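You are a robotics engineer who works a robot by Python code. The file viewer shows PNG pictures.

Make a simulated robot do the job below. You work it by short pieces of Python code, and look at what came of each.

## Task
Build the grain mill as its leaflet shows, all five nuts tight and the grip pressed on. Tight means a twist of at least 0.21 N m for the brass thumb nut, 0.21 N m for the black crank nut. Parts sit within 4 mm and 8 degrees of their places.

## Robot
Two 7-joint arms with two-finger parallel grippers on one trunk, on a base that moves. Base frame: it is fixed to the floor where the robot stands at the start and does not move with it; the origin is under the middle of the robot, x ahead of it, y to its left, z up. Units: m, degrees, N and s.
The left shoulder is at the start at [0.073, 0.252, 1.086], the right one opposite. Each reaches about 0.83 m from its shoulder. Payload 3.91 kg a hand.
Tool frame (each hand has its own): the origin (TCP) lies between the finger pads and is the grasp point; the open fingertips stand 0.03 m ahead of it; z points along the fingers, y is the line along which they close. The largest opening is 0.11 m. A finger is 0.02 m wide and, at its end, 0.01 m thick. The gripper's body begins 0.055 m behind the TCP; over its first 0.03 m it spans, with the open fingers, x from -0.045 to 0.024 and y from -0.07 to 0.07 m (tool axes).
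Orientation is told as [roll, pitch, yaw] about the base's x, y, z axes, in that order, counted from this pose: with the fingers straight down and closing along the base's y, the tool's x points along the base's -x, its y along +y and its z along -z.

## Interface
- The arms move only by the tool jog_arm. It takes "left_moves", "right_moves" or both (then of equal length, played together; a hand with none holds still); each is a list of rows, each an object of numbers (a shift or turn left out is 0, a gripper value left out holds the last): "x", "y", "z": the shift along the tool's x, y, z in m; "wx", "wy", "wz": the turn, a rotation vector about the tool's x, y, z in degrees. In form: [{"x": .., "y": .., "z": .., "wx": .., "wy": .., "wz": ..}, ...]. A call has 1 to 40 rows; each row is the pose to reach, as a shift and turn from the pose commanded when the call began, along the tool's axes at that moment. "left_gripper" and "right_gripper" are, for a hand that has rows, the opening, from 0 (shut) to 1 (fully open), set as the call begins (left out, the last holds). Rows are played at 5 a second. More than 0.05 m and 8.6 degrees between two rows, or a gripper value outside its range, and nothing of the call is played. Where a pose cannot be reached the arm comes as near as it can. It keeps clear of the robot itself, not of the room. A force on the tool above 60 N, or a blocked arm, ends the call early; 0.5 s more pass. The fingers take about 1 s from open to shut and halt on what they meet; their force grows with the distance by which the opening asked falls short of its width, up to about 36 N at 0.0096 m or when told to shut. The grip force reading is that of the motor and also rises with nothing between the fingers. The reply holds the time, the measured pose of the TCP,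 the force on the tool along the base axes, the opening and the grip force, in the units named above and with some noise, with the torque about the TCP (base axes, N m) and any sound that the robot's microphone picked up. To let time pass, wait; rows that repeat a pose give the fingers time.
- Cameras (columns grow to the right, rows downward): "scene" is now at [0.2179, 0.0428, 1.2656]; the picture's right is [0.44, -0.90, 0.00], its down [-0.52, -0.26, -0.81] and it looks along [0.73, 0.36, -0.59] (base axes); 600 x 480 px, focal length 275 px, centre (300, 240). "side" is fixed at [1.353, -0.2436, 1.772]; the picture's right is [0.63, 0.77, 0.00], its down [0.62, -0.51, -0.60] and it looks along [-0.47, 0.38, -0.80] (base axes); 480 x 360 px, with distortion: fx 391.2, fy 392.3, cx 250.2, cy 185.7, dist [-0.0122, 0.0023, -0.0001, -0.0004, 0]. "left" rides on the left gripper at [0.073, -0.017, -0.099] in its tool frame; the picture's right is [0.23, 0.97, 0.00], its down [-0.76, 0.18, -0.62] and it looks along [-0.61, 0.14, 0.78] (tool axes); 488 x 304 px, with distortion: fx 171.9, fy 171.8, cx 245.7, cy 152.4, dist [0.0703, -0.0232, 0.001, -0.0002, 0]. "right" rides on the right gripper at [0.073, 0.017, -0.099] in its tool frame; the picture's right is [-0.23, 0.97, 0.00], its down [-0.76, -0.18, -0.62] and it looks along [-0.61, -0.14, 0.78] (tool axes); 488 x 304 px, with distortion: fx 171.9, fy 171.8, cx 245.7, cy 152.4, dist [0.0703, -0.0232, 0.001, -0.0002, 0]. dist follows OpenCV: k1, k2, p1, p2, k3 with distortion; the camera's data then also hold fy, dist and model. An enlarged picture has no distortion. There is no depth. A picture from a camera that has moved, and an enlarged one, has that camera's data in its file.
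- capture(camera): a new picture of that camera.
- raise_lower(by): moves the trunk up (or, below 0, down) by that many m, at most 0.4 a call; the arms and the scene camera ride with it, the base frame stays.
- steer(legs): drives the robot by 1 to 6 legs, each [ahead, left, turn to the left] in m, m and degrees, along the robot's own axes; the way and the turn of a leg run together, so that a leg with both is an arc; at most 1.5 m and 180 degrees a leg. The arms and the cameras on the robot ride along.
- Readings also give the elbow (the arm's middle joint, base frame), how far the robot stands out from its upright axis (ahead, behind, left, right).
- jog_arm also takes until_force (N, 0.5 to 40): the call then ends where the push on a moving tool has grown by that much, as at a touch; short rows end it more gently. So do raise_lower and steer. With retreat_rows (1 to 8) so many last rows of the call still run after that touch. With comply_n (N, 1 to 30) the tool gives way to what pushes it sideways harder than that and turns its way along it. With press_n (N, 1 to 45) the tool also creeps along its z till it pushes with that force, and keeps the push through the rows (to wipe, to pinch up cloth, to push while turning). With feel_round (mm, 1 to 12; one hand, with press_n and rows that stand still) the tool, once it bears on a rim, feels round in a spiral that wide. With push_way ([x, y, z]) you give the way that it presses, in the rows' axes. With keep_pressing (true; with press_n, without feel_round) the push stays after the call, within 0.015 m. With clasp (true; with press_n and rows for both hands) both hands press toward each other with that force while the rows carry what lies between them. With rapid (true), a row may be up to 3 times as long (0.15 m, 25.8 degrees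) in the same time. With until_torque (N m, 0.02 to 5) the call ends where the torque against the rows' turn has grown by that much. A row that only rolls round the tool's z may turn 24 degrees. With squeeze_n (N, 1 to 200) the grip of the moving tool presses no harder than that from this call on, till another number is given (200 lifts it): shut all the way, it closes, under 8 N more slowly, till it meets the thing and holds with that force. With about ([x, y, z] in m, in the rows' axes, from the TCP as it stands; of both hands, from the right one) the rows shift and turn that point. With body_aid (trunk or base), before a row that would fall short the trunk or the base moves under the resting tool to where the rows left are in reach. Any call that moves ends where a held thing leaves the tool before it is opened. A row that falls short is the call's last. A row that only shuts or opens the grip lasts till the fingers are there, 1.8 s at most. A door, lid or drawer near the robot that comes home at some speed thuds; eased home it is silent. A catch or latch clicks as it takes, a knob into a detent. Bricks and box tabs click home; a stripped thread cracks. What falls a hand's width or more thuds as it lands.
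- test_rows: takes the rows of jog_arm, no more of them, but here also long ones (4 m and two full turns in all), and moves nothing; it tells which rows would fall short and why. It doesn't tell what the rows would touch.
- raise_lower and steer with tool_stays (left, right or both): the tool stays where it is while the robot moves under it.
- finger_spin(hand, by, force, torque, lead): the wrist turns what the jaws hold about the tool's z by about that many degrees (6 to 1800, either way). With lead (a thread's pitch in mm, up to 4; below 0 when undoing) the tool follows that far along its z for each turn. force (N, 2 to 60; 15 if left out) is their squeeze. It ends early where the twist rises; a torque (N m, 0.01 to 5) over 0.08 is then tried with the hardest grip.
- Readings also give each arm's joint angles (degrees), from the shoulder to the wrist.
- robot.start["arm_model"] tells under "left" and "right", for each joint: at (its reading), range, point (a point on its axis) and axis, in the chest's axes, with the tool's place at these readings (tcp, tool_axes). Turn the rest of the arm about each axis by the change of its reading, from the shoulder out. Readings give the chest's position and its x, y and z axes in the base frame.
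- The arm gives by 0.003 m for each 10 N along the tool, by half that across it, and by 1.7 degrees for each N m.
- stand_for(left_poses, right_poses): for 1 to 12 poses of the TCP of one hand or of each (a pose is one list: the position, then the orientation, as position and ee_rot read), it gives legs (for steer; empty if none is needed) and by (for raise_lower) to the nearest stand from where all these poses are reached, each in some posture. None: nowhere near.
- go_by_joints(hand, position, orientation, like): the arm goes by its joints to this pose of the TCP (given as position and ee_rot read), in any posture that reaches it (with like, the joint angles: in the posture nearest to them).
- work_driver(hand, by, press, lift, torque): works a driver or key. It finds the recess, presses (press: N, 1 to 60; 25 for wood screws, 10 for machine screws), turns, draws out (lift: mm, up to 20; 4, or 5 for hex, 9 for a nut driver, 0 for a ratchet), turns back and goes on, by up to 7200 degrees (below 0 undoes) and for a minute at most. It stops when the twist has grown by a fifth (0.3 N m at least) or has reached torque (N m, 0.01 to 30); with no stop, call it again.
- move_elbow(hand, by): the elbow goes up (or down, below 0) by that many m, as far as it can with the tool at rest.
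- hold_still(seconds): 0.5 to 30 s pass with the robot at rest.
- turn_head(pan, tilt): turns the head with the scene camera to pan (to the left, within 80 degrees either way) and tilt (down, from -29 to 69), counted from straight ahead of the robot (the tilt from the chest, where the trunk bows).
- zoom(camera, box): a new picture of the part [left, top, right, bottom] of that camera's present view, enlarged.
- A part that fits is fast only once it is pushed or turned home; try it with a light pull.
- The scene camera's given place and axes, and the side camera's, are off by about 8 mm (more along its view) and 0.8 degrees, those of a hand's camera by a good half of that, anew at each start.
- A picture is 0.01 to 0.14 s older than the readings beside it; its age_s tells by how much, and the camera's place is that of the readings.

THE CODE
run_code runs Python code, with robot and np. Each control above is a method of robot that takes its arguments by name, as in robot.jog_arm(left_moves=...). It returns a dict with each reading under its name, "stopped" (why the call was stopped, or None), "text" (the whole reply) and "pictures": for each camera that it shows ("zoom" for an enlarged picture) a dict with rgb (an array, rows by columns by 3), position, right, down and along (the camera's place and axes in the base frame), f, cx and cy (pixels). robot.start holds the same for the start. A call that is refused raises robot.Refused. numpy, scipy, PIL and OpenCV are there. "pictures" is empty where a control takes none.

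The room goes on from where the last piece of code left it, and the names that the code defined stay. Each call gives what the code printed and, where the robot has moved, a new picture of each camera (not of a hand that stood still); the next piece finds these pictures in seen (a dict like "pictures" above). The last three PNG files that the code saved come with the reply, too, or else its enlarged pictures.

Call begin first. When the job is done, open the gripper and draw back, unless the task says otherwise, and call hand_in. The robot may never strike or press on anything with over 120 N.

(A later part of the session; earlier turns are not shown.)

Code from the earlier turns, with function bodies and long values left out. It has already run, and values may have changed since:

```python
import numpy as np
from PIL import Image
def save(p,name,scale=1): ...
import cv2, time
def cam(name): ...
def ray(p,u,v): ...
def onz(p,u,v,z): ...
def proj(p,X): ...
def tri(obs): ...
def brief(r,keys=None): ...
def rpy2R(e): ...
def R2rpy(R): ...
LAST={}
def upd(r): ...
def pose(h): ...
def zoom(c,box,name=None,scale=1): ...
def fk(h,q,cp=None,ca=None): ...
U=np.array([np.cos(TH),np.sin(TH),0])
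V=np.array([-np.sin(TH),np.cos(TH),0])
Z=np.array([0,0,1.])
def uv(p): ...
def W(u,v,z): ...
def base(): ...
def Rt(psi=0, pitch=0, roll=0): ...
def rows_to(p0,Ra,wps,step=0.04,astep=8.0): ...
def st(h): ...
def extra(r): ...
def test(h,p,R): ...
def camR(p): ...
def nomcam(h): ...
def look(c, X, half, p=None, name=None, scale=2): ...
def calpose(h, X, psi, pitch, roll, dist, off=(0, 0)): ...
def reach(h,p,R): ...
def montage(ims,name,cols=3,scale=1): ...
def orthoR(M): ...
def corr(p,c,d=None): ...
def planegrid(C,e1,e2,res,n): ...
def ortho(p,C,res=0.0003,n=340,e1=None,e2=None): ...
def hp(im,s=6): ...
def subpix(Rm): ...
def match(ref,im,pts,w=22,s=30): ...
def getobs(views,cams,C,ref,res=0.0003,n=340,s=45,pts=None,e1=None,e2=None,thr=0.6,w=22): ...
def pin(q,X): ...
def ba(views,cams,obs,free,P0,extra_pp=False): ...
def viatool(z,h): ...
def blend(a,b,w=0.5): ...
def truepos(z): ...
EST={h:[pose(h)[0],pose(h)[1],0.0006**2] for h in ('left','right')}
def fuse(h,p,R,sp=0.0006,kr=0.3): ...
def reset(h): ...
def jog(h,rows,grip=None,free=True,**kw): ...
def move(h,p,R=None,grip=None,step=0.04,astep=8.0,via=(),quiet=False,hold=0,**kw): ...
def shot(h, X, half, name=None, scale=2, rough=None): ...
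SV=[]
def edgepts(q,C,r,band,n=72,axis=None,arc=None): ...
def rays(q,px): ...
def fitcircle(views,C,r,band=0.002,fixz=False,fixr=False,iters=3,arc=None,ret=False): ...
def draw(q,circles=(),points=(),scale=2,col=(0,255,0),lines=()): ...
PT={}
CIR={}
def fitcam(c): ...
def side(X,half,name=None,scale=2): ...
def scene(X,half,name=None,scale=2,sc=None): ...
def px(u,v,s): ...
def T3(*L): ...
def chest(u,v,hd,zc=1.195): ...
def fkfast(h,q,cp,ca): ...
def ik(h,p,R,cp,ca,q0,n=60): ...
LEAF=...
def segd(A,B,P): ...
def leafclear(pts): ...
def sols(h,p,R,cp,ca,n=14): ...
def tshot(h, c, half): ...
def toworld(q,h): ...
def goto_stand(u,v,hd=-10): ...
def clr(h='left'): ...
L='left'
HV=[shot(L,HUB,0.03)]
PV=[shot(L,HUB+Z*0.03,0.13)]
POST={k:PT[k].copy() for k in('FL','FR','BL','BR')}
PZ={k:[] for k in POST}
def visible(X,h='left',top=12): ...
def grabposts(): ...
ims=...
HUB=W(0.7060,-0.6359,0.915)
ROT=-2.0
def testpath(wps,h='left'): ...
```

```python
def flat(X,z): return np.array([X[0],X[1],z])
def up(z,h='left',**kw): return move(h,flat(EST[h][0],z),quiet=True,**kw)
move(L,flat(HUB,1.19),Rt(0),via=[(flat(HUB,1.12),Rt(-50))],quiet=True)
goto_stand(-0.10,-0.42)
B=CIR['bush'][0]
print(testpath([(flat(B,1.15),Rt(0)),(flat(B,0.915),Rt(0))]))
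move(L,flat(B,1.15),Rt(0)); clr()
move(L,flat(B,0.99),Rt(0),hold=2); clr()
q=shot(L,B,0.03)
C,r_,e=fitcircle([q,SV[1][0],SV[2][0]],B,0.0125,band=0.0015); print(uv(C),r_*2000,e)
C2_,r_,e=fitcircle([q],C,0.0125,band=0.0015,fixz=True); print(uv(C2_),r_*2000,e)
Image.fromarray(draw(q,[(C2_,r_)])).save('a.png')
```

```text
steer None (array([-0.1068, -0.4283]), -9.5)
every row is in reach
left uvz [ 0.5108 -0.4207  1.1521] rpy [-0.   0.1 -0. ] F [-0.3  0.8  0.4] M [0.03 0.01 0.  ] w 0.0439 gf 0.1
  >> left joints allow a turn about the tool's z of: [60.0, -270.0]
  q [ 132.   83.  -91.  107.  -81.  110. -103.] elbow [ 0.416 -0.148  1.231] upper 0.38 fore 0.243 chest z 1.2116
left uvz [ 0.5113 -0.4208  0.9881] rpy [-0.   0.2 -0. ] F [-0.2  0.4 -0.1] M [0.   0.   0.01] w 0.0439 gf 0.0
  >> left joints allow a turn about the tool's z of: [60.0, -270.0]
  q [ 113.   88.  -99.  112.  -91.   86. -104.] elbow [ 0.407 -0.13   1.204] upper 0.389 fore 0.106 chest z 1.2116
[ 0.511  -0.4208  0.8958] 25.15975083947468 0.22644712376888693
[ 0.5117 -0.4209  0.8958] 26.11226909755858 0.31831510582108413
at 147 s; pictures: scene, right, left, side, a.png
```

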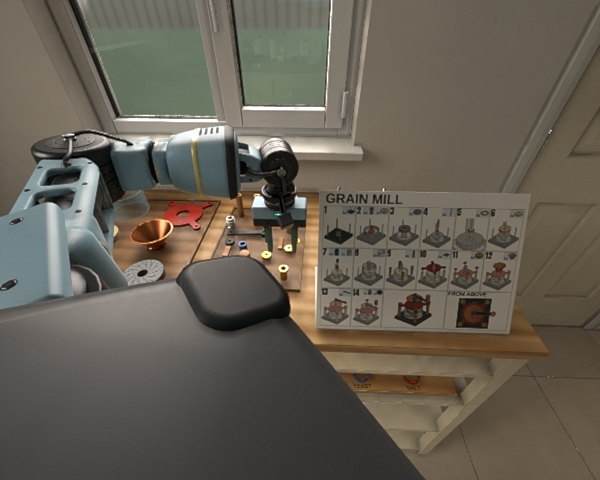

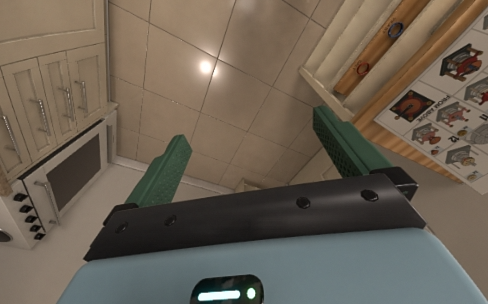

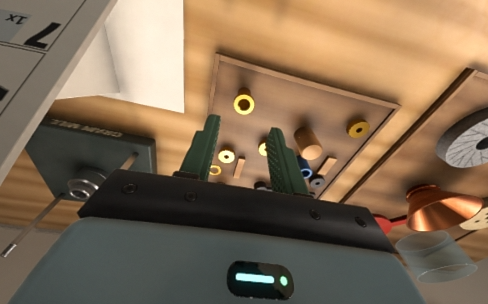

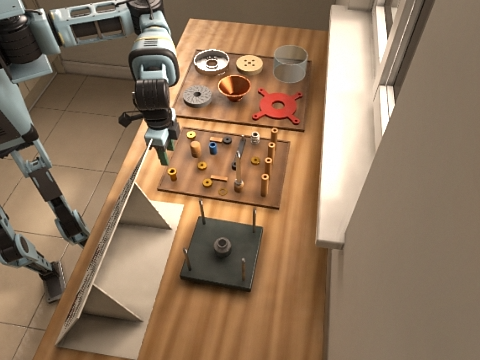

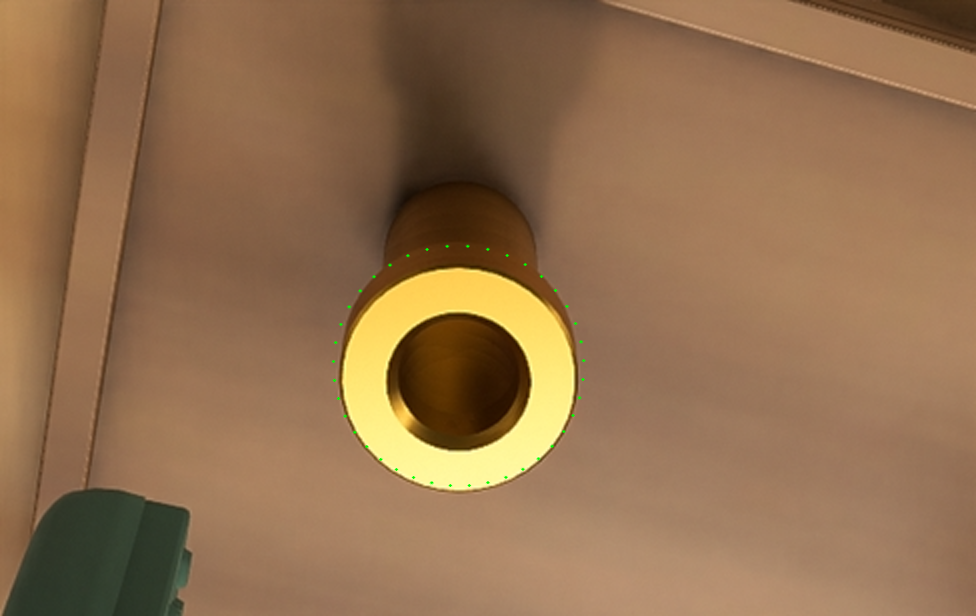

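```python
def gradim(q):
    if 'G' not in q:
        im=np.sqrt(cv2.GaussianBlur(np.asarray(q['rgb']).astype(np.float32),(0,0),1.0)+5)
        q['G']=(cv2.Sobel(im,cv2.CV_32F,1,0)/8,cv2.Sobel(im,cv2.CV_32F,0,1)/8)
    return q['G']
def circscore(q,Cs,r,n=48,e1=U,e2=V,arc=None,cap=0.6):
    gx,gy=gradim(q); t=np.linspace(0,2*np.pi,n,endpoint=False) if arc is None else np.radians(np.linspace(*arc,n))
    d=np.cos(t)[:,None]*e1+np.sin(t)[:,None]*e2; tg=-np.sin(t)[:,None]*e1+np.cos(t)[:,None]*e2
    p=pin(q,Cs[:,None,:]+r*d[None])[0]; C0=Cs.mean(0); T=pin(q,C0+r*d+1e-4*tg)[0]-pin(q,C0+r*d)[0]; T/=np.linalg.norm(T,axis=1)[:,None]
    mx=p[...,0].astype(np.float32); my=p[...,1].astype(np.float32)
    out=np.zeros(len(Cs))
    for i in range(0,len(Cs),30000):
        a=cv2.remap(gx,mx[i:i+30000],my[i:i+30000],cv2.INTER_LINEAR); b=cv2.remap(gy,mx[i:i+30000],my[i:i+30000],cv2.INTER_LINEAR)
        gn=np.linalg.norm(a*T[None,:,1,None]-b*T[None,:,0,None],axis=-1); gt=np.linalg.norm(a*T[None,:,0,None]+b*T[None,:,1,None],axis=-1)
        out[i:i+30000]=np.tanh(np.maximum(gn-gt,0)/cap).mean(1)
    return out
def findcircle(views,C,r,dxy=0.004,dz=0.0,dr=0.0,e1=U,e2=V,arc=None,extra_r=()):
    C=np.array(C,float); e3=np.cross(e1,e2)
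    for sxy,sz,sr,n in [(dxy,dz,dr,max(9,int(2*dxy/0.0004)+1)),(0.0005,min(dz,0.0008),min(dr,0.0003),11)]:
        g=np.linspace(-sxy,sxy,n); gz=np.linspace(-sz,sz,max(5,int(2*sz/0.0007)+1)) if sz else np.zeros(1); gr=np.linspace(-sr,sr,max(5,int(2*sr/0.0003)+1)) if sr else np.zeros(1)
        A,B_,Cz=np.meshgrid(g,g,gz); Cs=C+A.reshape(-1,1)*e1+B_.reshape(-1,1)*e2+Cz.reshape(-1,1)*e3; best=(-1,)
        ex=sum(circscore(q,Cs,rr,e1=e1,e2=e2,arc=arc) for q in views for rr in extra_r) if extra_r else 0
        for d in gr:
            s=(sum(circscore(q,Cs,r+d,e1=e1,e2=e2,arc=arc) for q in views)+ex)/len(views)/(1+len(extra_r)); k=s.argmax()
            if s[k]>best[0]: best=(s[k],Cs[k],r+d)
        _,C,r=best
    return C,r,round(float(best[0]),2)
def crop(q,C,r,scale=1,extra=(),size=300):
    im=draw(q,[(C,r)]+list(extra),scale=scale); u_,v_=(proj(q,C)[0]*scale).astype(int); s=size//2
    im=cv2.copyMakeBorder(im,s,s,s,s,cv2.BORDER_CONSTANT); u_=np.clip(u_,0,im.shape[1]-size); v_=np.clip(v_,0,im.shape[0]-size); return im[v_:v_+size,u_:u_+size]
move(L,flat(B,0.96)-U*0.05,Rt(0,-10),hold=2); clr()
q2=shot(L,B,0.03)
vs=[q,q2,SV[1][0],SV[2][0]]
C,r_,e=findcircle(vs,B,0.0122,dxy=0.003,dz=0.005,dr=0.0006); print(uv(C),r_*2000,e)
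Ci,ri,e=findcircle(vs[:2],C,0.0072,dxy=0.001,dz=0.002,dr=0.0006); print(uv(Ci),ri*2000,e)
montage([crop(x,C,r_,1.5,[(Ci,ri)]) for x in vs],'a.png',4)
```

```text
left uvz [ 0.4612 -0.4199  0.9603] rpy [ -0.3 -10.3   0.1] F [-0.3 -0.2  0.1] M [-0.01 -0.02  0.05] w 0.0439 gf 0.1
  >> left joints allow a turn about the tool's z of: [80.0, -260.0]
  q [ 109.   90. -102.  128. -108.   81.  -88.] elbow [ 0.398 -0.116  1.199] upper 0.399 fore 0.13 chest z 1.2116
[ 0.5106 -0.4202  0.8976] 24.100000000000005 0.73
[ 0.5121 -0.4204  0.8968] 14.7 0.82
at 148 s; pictures: scene, left, side, a.png
```

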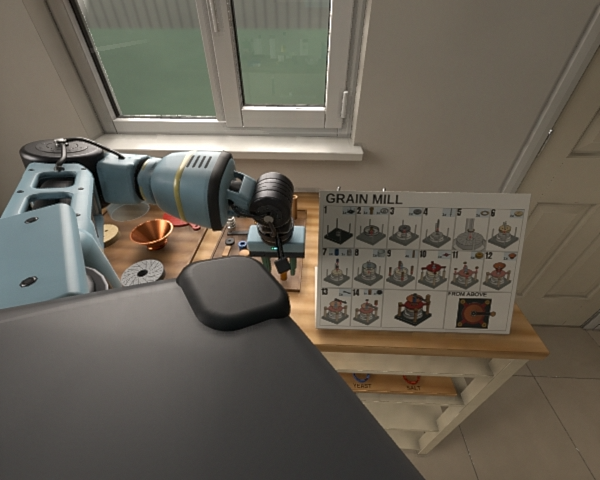

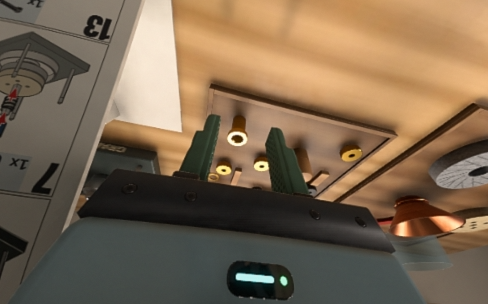

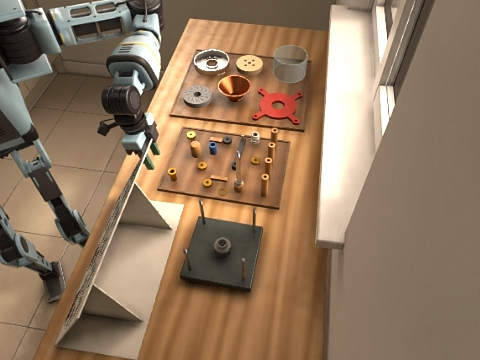

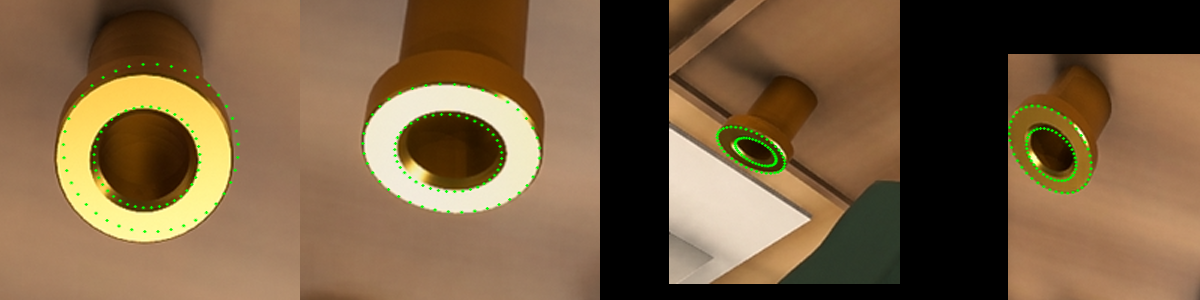

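```python
B=C.copy(); EX,EY,EZ=np.eye(3)
def down(z,h='left',f=6,step=0.01,**kw):
    return move(h,flat(EST[h][0],z),step=step,until_force=f,**kw)
def grip(g,h='left',n=2,**kw):
    r=jog(h,[{'x':0}]*n,grip=g,free=(g>0),**kw); st(h); extra(r); return r
move(L,flat(B,0.96),Rt(0),quiet=True)
down(0.921); clr()
q=tshot(L,[0,0,0.028],0.03); Ct,r_,e=findcircle([q],[0,0,0.0234],0.01205,dxy=0.003,e1=EX,e2=EY); print(Ct*1000,e)
```

```text
left uvz [ 0.5102 -0.4213  0.9219] rpy [0.  0.  0.1] F [-0.  -0.6  0.6] M [-0.01 -0.01 -0.04] w 0.0439 gf 0.1
  >> left joints allow a turn about the tool's z of: [60.0, -270.0]
  q [ 104.   86. -102.  110.  -96.   75. -103.] elbow [ 0.412 -0.14   1.195] upper 0.38 fore 0.084 chest z 1.2116
[ 3.1  1.7 23.4] 0.02
at 151 s; pictures: scene, left, side, 310_zoom.png
```

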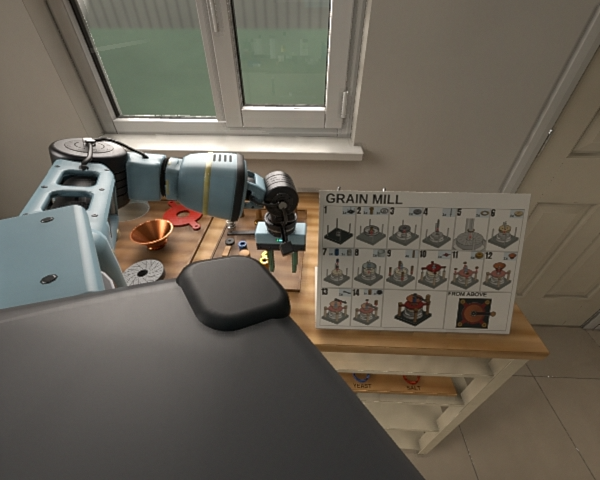

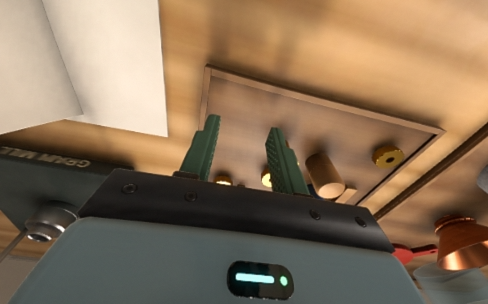

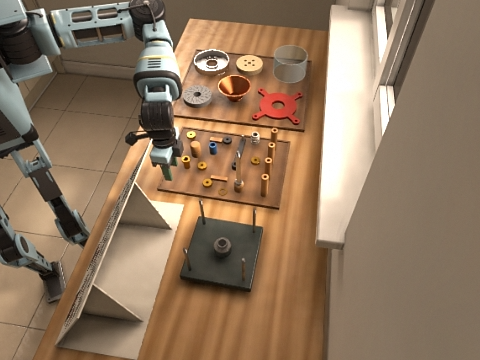

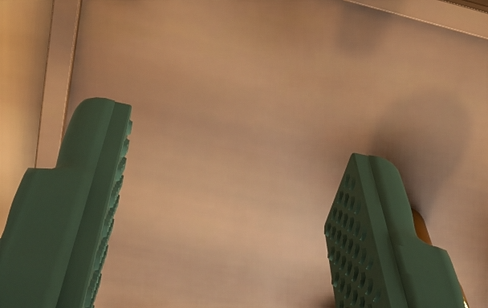

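```python
a=side(W(0.55,-0.38,0.88),0.08); b=scene(W(0.55,-0.38,0.88),0.08)
r=move(L,flat(B,1.02),hold=2); 
c=shot(L,W(0.55,-0.38,0.88),0.07)
d=side(W(0.62,-0.33,0.88),0.15)
montage([a,b,c,draw(d,[CIR[k] for k in CIR],scale=1)],'a.png',2)
```

```text
left uvz [ 0.5096 -0.4209  1.0189] rpy [ 0.1 -0.1  0.1] F [0.3 1.2 0.4] M [0.02 0.01 0.  ] w 0.0439 gf 0.1
  >> left joints allow a turn about the tool's z of: [60.0, -270.0]
at 152 s; pictures: scene, left, side, a.png
```

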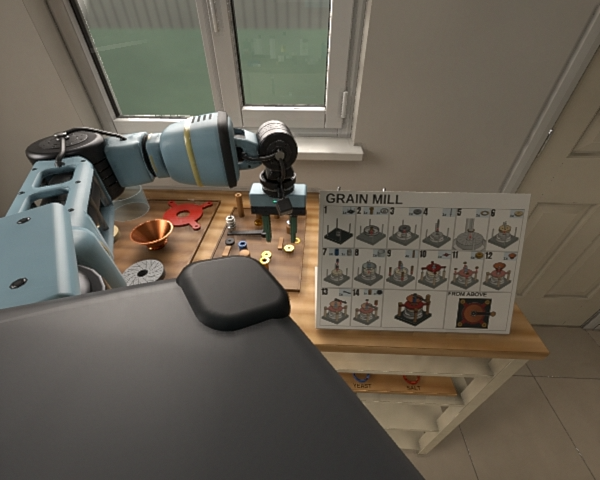

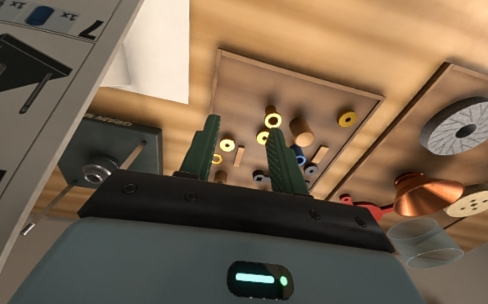

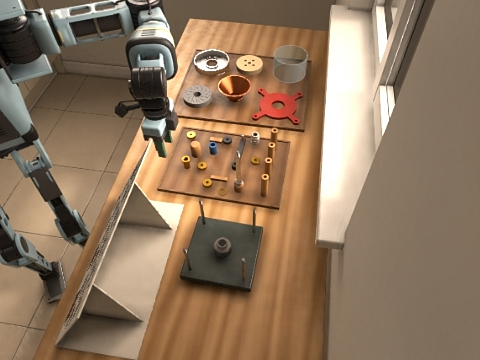

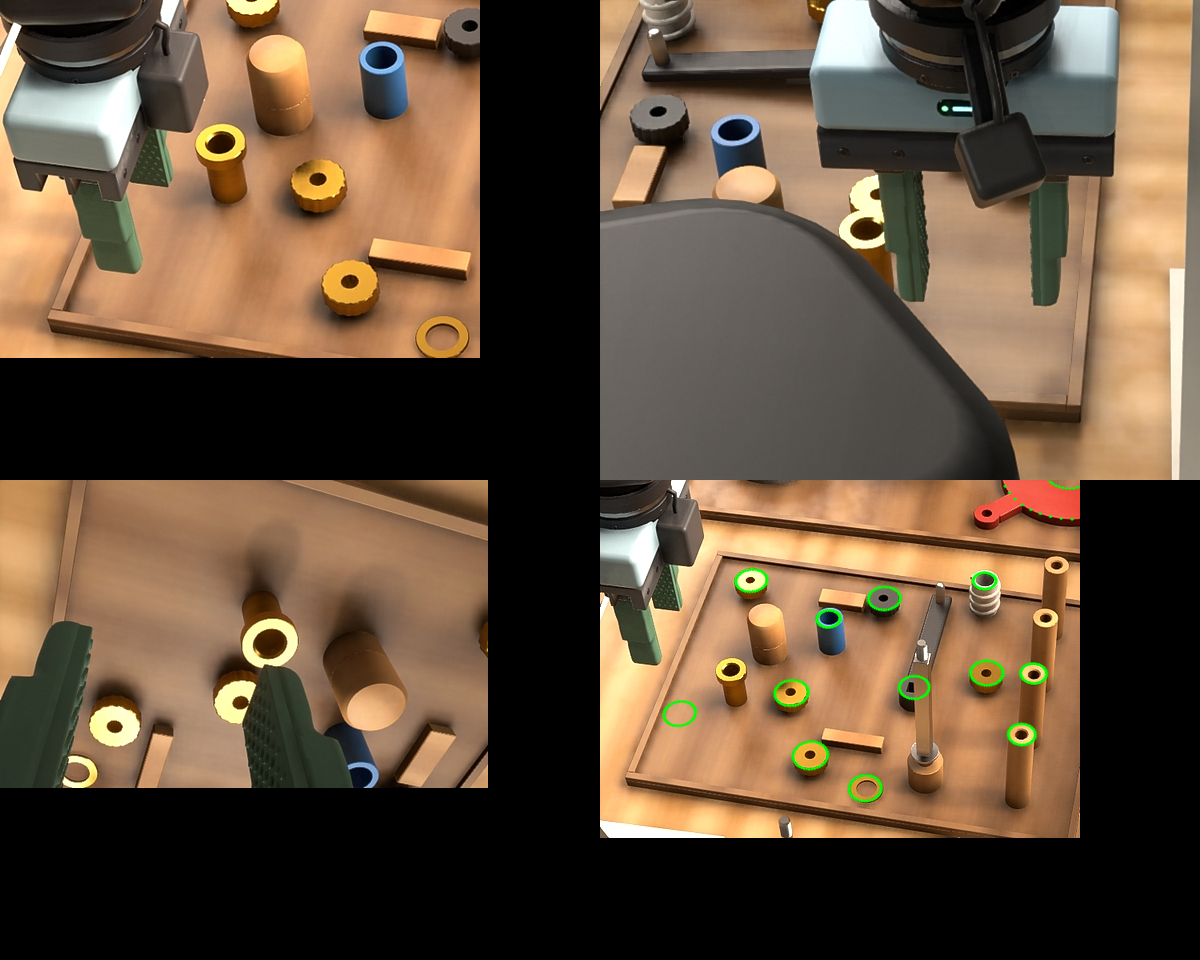

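```python
X,e=tri([(a,220,143),(c,269,162)]); print(uv(X),e)
C,r_,e=findcircle([c],flat(X,0.8976),0.01205,dxy=0.004); print(uv(C),e)
B=C.copy()
move(L,flat(B,0.965),Rt(0),grip=0.35,hold=2); clr()
q=shot(L,B,0.03); C,r_,e=findcircle([q],B,0.01205,dxy=0.004,extra_r=[0.00735]); print(uv(C),e)
save({'rgb':draw(q,[(C,r_)],scale=1)},'a.png')
```

```text
[ 0.5392 -0.3696  0.8955] [0.0003, 0.0003]
[ 0.5382 -0.3702  0.8976] 0.97
left uvz [ 0.5384 -0.3685  0.9651] rpy [ 0.1  0.1 -0. ] F [-0.3 -0.4  0.3] M [0.02 0.01 0.04] w 0.0381 gf 0.0
  >> left joints allow a turn about the tool's z of: [50.0, -280.0]
  q [ 105.   93.  -95.  108.  -93.   82. -114.] elbow [ 0.389 -0.102  1.202] upper 0.409 fore 0.142 chest z 1.2116
[ 0.5386 -0.3694  0.8976] 1.0
at 153 s; pictures: scene, left, side, a.png
```

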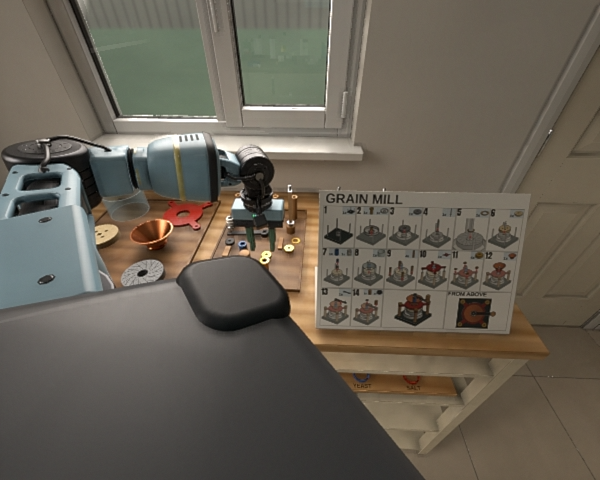

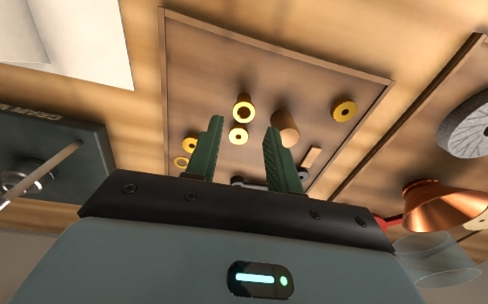

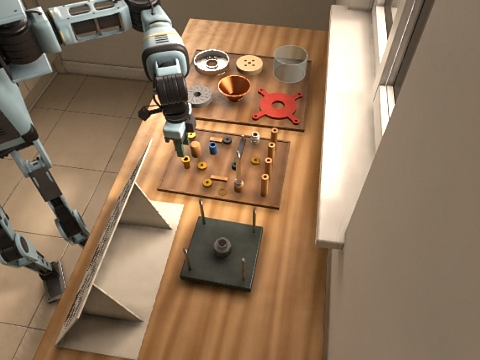

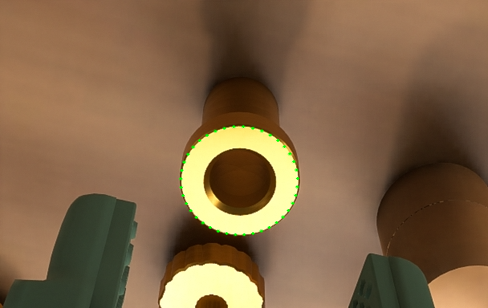

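```python
B=flat(W(0.5389,-0.3696,0),0.8976)
move(L,flat(B,0.921),step=0.01,until_force=6)
q=tshot(L,[0,0,0.035],0.03); Ct,r_,e=findcircle([q],[0,0,0.0234],0.01205,dxy=0.003,e1=EX,e2=EY); print(Ct*1000,e)
if e>0.5 and abs(Ct[0])<0.002:
    grip(0,squeeze_n=20)
    up(0.97,step=0.02,hold=1); st(L)
    q2=tshot(L,[0,0,0.04],0.03); Ct,r_,e=findcircle([q2],[0,0,0.0234],0.01205,dxy=0.003,e1=EX,e2=EY); print(Ct*1000,e)
    s=side(EST[L][0]-Z*0.04,0.05)
    montage([q,q2,s],'a.png',3)
```

```text
left uvz [ 0.5387 -0.3695  0.9218] rpy [ 0.1  0.1 -0. ] F [ 0.2 -0.3 -0.6] M [-0.02  0.03  0.  ] w 0.0381 gf 0.0
  >> left joints allow a turn about the tool's z of: [50.0, -280.0]
[ 0.8  0.5 23.4] 1.0
left uvz [ 0.5394 -0.3695  0.9221] rpy [ 0.1  0.1 -0. ] F [-0.6  0.1  0. ] M [-0.01 -0.04 -0.03] w 0.0242 gf 17.4
  >> left joints allow a turn about the tool's z of: [50.0, -280.0]
left uvz [ 0.5378 -0.3698  0.9707] rpy [ 0.1  0.1 -0. ] F [-0.5  0.2 -1.1] M [0.   0.   0.04] w 0.0242 gf 17.8
[ 1.6  0.1 23.4] 0.98
at 158 s; pictures: scene, left, side, a.png
```

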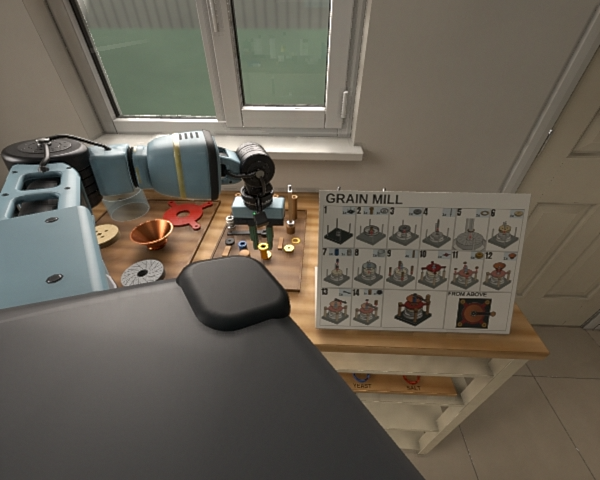

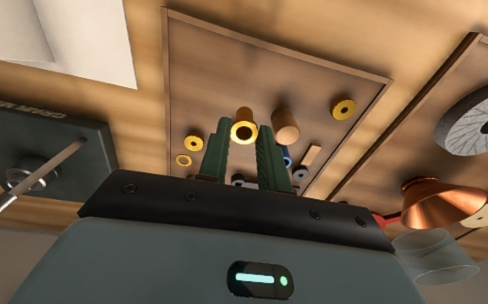

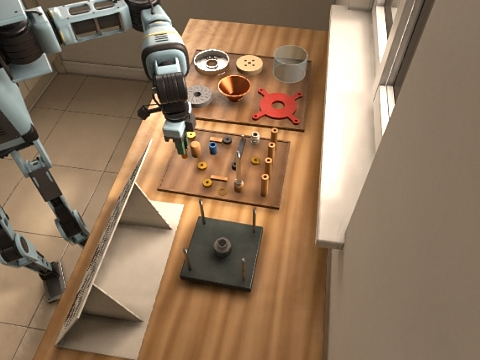

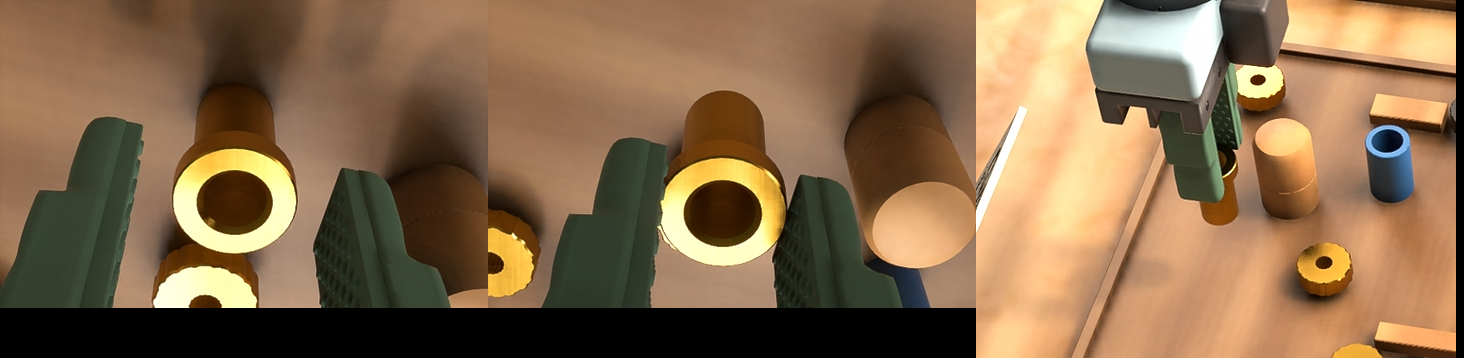

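```python
q1=q
def work_stand(u=0.045,v=-0.613):
    return goto_stand(u,v)
up(1.2); move(L,W(0.56,-0.42,1.2),Rt(0),quiet=True); work_stand()
move(L,flat(HUB,1.15),Rt(0),quiet=True)
move(L,flat(HUB,0.915+0.063+0.012),Rt(0),hold=2,step=0.03); clr()
q=tshot(L,[0,0,0.055],0.035)
for qq in (q1,q2,q):
    Ct,r_,e=findcircle([qq],[0.001,0,0.0234],0.01205,dxy=0.002,e1=EX,e2=EY,extra_r=[0.00735]); 
    Cb,rb,eb=findcircle([qq],[0.001,0,0.0620],0.0088,dxy=0.003,dr=0.0005,e1=EX,e2=EY,arc=(-80,80)); print(Ct*1000,e,Cb*1000,rb*2000,eb)
save(q,'a.png',2); save(side(HUB+Z*0.03,0.05),'b.png',1.5)
```

```text
steer None (array([ 0.0484, -0.6117]), -9.8)
left uvz [ 0.7058 -0.6358  0.991 ] rpy [ 0.1  0.  -0. ] F [ 1.1 -0.  -0.6] M [0.01 0.02 0.  ] w 0.0242 gf 17.4
  >> left joints allow a turn about the tool's z of: [60.0, -310.0]
  q [ -14.  119.    8.  100.  -68.   60. -114.] elbow [ 0.571 -0.399  1.325] upper 0.19 fore 0.181 chest z 1.2111
[ 0.8  0.5 23.4] 1.0 [-0.4  0.6 62. ] 18.1 0.7
[ 1.6  0.1 23.4] 0.99 [ 0.4  0.2 62. ] 18.1 1.0
[ 1.3 -0.1 23.4] 0.94 [ 0.5  0.3 62. ] 17.8 0.63
at 168 s; pictures: scene, right, left, side, a.png, b.png
```

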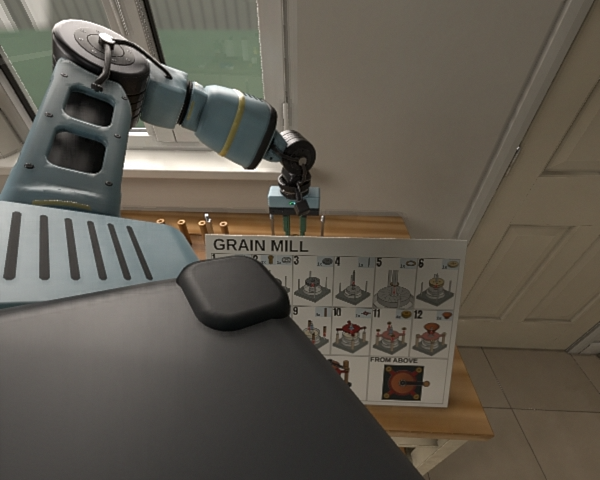

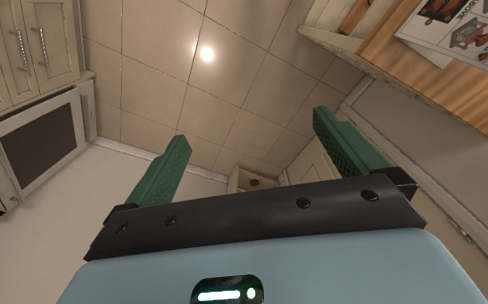

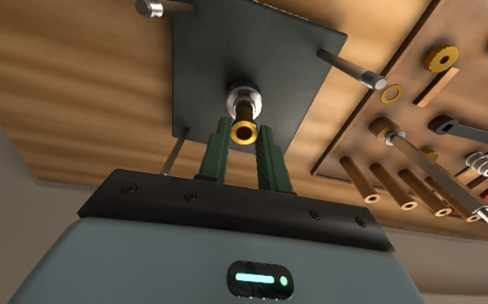

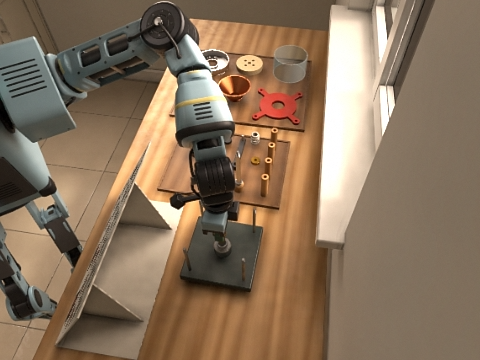

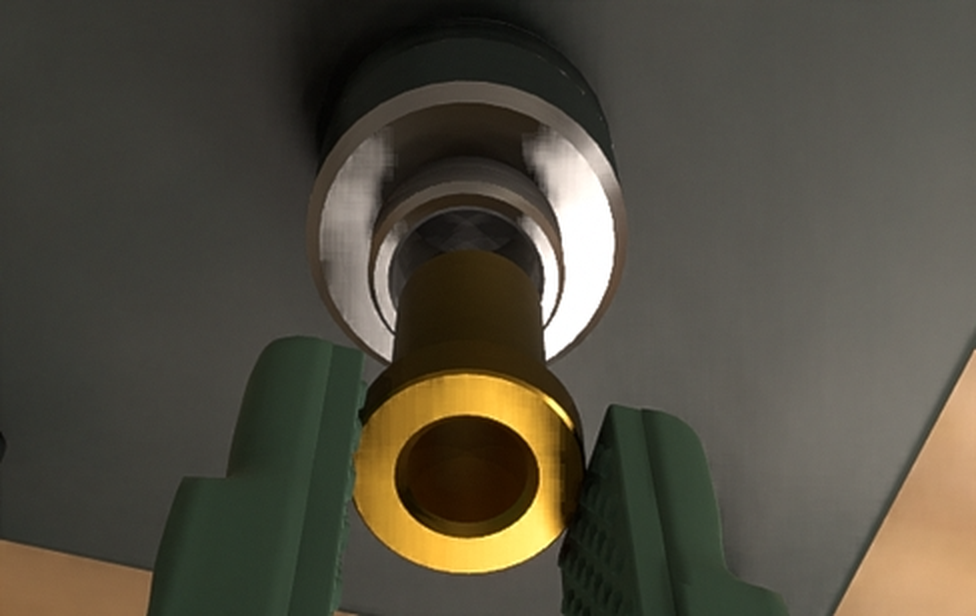

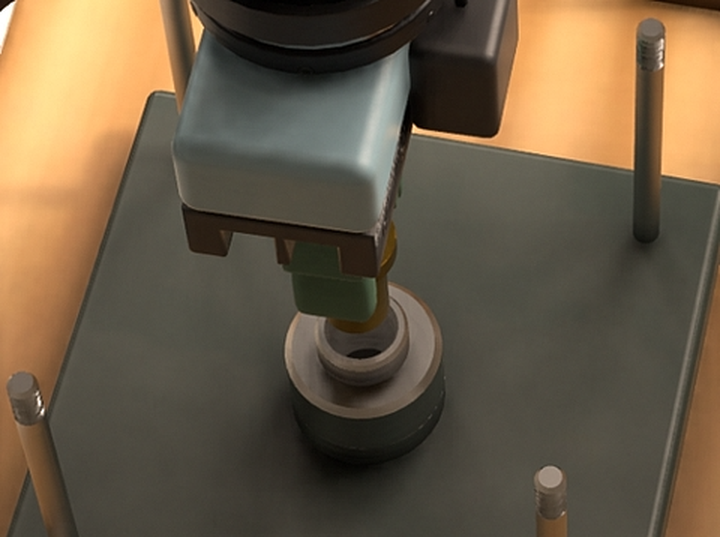

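```python
def tgt_in_tool(q,X,r,h='left',dxy=0.003,arc=None,extra_r=()):
    # find a level circle of known height near X in a tool-frame picture; gives its place in tool axes
    p,R=EST[h][:2]; C,r_,e=findcircle([q],R.T@(X-p),r,dxy=dxy,e1=R.T@U,e2=R.T@V,arc=arc,extra_r=extra_r); return C,e
def shift(d,h='left',**kw):
    r=jog(h,[dict(zip('xyz',[float(x) for x in d]))]*2,**kw); return r
Ch,e=tgt_in_tool(q,flat(HUB,0.9056),0.020); print(Ch*1000,e)
d=Ch[:2]-np.array([0.0008,0.0002]); print(d*1000)
shift([d[0],d[1],0])
r=down(0.915+0.030+0.0005,f=4,step=0.005)
q=tshot(L,[0,0,0.04],0.035); save(q,'a.png',1); save(side(HUB+Z*0.01,0.05),'b.png',1)
```

```text
[-0.6473 -0.1409 85.0679] 0.81
[-1.4473 -0.3409]
STOPPED: stopped in row 10 (left hand): the force on the tool changed by as much as was asked; the commanded pose now lies on the row's line, as far along as the tool got
left uvz [ 0.7068 -0.6368  0.9495] rpy [ 0.2  0.  -0. ] F [-0.4  0.3 -0.5] M [ 0.06  0.   -0.01] w 0.0242 gf 16.7
  >> left joints allow a turn about the tool's z of: [60.0, -310.0] | stopped in row 10 (left hand): the force on the tool changed by as much as was asked; the commanded pose now lies on the row's line, as far along as the tool got
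at 171 s; pictures: scene, left, side, a.png, b.png
```

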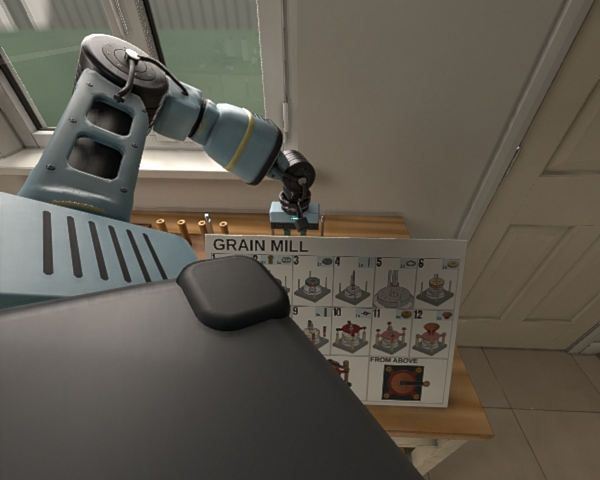

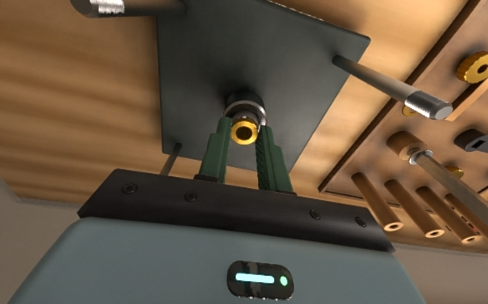

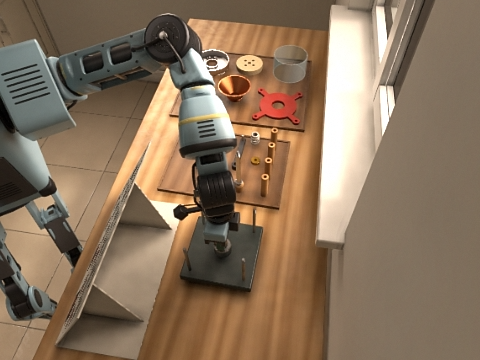

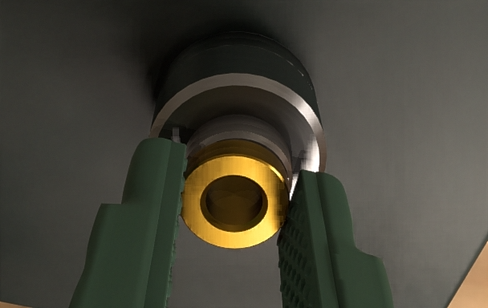

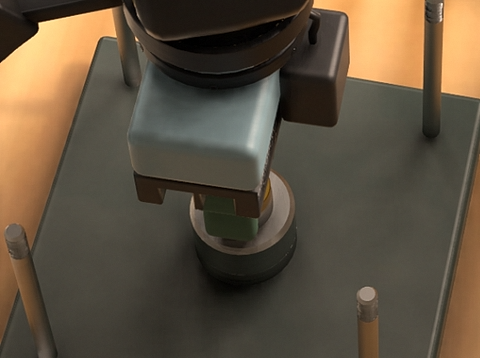

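```python
def creep(n,dz=0.001,fmax=8,h='left',way=None,verbose=True):
    F0=None
    for i in range(n):
        d=EST[h][1].T@((-Z if way is None else way)*dz)
        r=jog(h,[dict(zip('xyz',[float(x) for x in d]))]*3,free=False)
        F=uv(r[h+'_contact_force'])
        if verbose: print('  cmd z %.4f meas'%EST[h][0][2],uv(r[h+'_position']),'F',np.round(F,1),'M',np.round(uv(r[h+'_moment']),2),r[h+'_gripper_width']); 
        s=[l for l in r['text'].split('\n') if 'sound' in l or 'heard' in l]
        if s: print(s)
        if np.linalg.norm(F)>fmax or r['stopped']: break
    return r
r=creep(7)
print(r['text'][-300:])
```

```text
cmd z 0.9485 meas [ 0.707  -0.637   0.9495] F [-2.4  3.1  2.5] M [ 0.06 -0.   -0.02] 0.0242
  cmd z 0.9475 meas [ 0.707  -0.6368  0.9494] F [-2.5  2.8  5.4] M [0.14 0.05 0.  ] 0.0242
  cmd z 0.9465 meas [ 0.7069 -0.6369  0.9494] F [-3.   3.4  7.9] M [ 0.09  0.05 -0.01] 0.0242
l left (down, up): [-0.461, 0.054]
robot x, y, heading: [0.4452, -0.4222, -9.8]
stands out: [0.485, 0.28, 0.613, 0.576]
chest position: [0.4679, -0.4262, 1.2117]
chest axes: [[0.9332, -0.1594, -0.3222], [0.1685, 0.9857, 0.0004], [0.3175, -0.0546, 0.9467]]
head pan, tilt: [55.1, 40.0]
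stops so far: 1
at 173 s; pictures: scene, side
```

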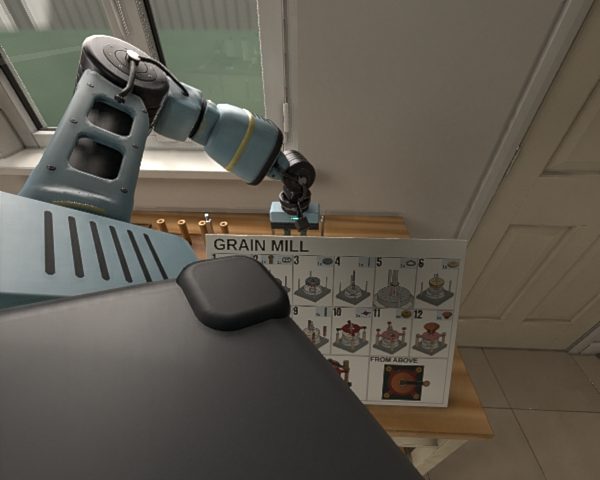

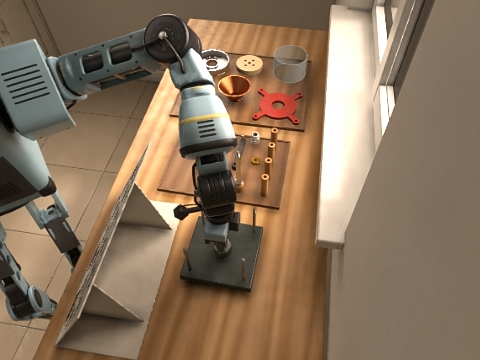

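```python
def wshift(d,h='left',n=3,**kw):
    dd=EST[h][1].T@np.array(d); return jog(h,[dict(zip('xyz',[float(x) for x in dd]))]*n,**kw)
wshift(W(-0.0006,0.0007,0),free=False); st(L)
r=creep(2,fmax=12)
wshift(W(0,0,EST[L][0][2]*0+0.003),free=False); st(L)
grip(0.35)
up(1.0,hold=2)
a=shot(L,HUB,0.03); s=side(HUB,0.04)
move(L,W(0.66,-0.636,0.985),Rt(0,-15),hold=2); b=shot(L,HUB,0.03); s=side(HUB,0.04)
C,r_,e=findcircle([a,b,s],flat(HUB,0.923),0.01205,dxy=0.0015,dz=0.005,extra_r=[0.00735]); print(uv(C),e)
montage([a,b,s],'a.png',3)
```

```text
left uvz [ 0.7067 -0.6368  0.9493] rpy [-0.1  0.   0.1] F [-1.4  2.2  6.5] M [ 0.08 -0.   -0.02] w 0.0242 gf 17.2
  cmd z 0.9455 meas [ 0.7067 -0.6368  0.949 ] F [-0.6  2.6  8. ] M [ 0.09 -0.02  0.  ] 0.0242
  cmd z 0.9445 meas [ 0.7056 -0.6351  0.9484] F [-0.7  3.2  8.2] M [0.13 0.01 0.01] 0.0242
left uvz [ 0.7057 -0.635   0.9483] rpy [-0.2  0.   0.1] F [-0.7  0.6  2.2] M [0.05 0.01 0.02] w 0.0241 gf 17.2
left uvz [ 0.7073 -0.6368  0.9469] rpy [-0.2  0.   0.1] F [0.5 0.4 0.1] M [-0.01 -0.02  0.04] w 0.0382 gf 0.0
  >> left joints allow a turn about the tool's z of: [60.0, -310.0]
left uvz [ 0.6598 -0.6359  0.984 ] rpy [ -0.2 -14.9   0.1] F [0.2 0.7 0.4] M [0.   0.   0.01] w 0.0382 gf 0.1
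  >> left joints allow a turn about the tool's z of: [80.0, -260.0]
[ 0.7054 -0.6363  0.9237] 0.77
at 179 s; pictures: scene, left, side, a.png
```

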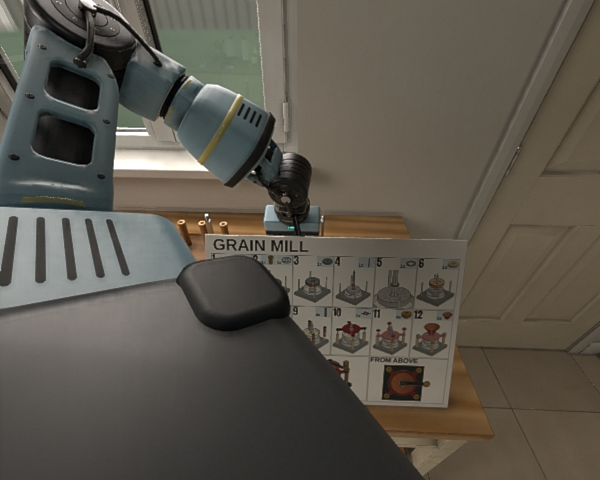

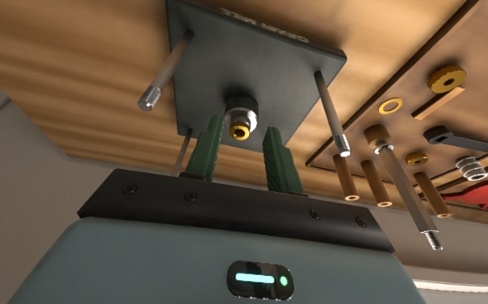

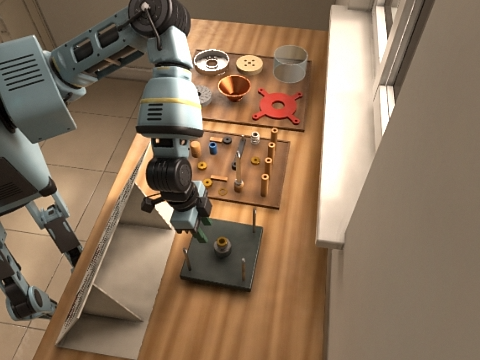

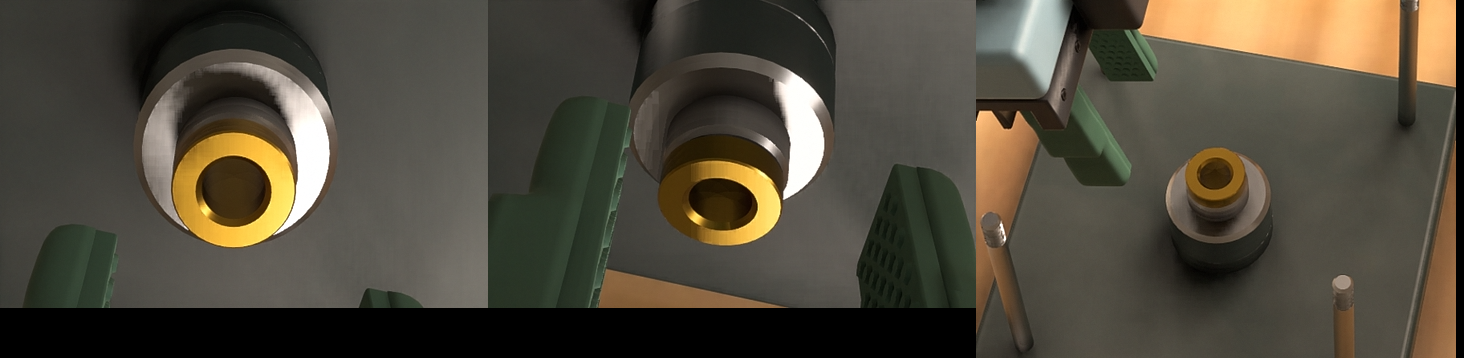

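```python
HUB=W(0.7058,-0.6360,0.9155)
move(L,flat(HUB,0.975),Rt(0),grip=0.02,quiet=True)
down(0.950,f=3,step=0.004)
r=creep(12,fmax=25)
up(0.99,hold=1)
move(L,W(0.66,-0.636,0.985),Rt(0,-15),hold=2,grip=0.35,quiet=True); b2=shot(L,HUB,0.03); s2=side(HUB,0.04)
print(uv(findcircle([s],flat(HUB,0.923),0.01205,dxy=0.0015,extra_r=[0.00735])[0]),uv(findcircle([s2],flat(HUB,0.923),0.01205,dxy=0.0015,extra_r=[0.00735])[0]))
montage([b,b2],'a.png',2)
```

```text
STOPPED: stopped in row 7 (left hand): the force on the tool changed by as much as was asked; the commanded pose now lies on the row's line, as far along as the tool got
left uvz [ 0.7063 -0.6356  0.9544] rpy [0.1 0.  0.1] F [ 0.1 -0.1  0.1] M [-0.03 -0.01 -0.03] w 0.0074 gf 0.2
  >> left joints allow a turn about the tool's z of: [60.0, -310.0] | stopped in row 7 (left hand): the force on the tool changed by as much as was asked; the commanded pose now lies on the row's line, as far along as the tool got
  cmd z 0.9534 meas [ 0.7063 -0.6354  0.9543] F [-0.3 -0.1  3.3] M [-0.01 -0.    0.  ] 0.0053
  cmd z 0.9524 meas [ 0.7062 -0.6353  0.9543] F [ 0.3 -0.9  5.4] M [ 0.03  0.03 -0.03] 0.0012
  cmd z 0.9514 meas [ 0.7062 -0.6355  0.9543] F [-0.5  0.7  7.6] M [0.09 0.05 0.01] 0.0013
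  cmd z 0.9504 meas [ 0.7062 -0.6355  0.9543] F [ 0.8  1.  10.3] M [0.1  0.05 0.  ] 0.0013
  cmd z 0.9494 meas [ 0.7061 -0.6355  0.9543] F [ 1.1  3.  13.1] M [0.12 0.08 0.02] 0.0013
off by [-0.1  0.1  5.9]
  cmd z 0.9484 meas [ 0.7062 -0.6355  0.9543] F [-0.4  0.4 12.8] M [0.07 0.1  0.03] 0.0013
off by [-0.2  0.1  6.9]
  cmd z 0.9474 meas [ 0.7061 -0.6355  0.9543] F [ 0.6  2.7 16.6] M [0.09 0.1  0.02] 0.0013
off by [-0.1  0.1  7.9]
  cmd z 0.9464 meas [ 0.7062 -0.6355  0.9543] F [ 0.2  2.2 17.7] M [0.14 0.16 0.04] 0.0013
off by [-0.2  0.1  8.9]
  cmd z 0.9454 meas [ 0.7061 -0.6355  0.9543] F [ 0.6  5.3 20.2] M [0.19 0.14 0.  ] 0.0013
off by [-0.1 -0.   9.9]
  cmd z 0.9444 meas [ 0.7062 -0.6356  0.9543] F [ 0.2  5.  23. ] M [0.18 0.16 0.03] 0.0013
off by [-0.1 -0.  10.9]
  cmd z 0.9434 meas [ 0.7062 -0.6356  0.9543] F [-0.3  6.7 26. ] M [0.21 0.15 0.02] 0.0013
[ 0.7053 -0.6369  0.923 ] [ 0.7051 -0.6367  0.923 ]
at 192 s; pictures: scene, side, a.png
```

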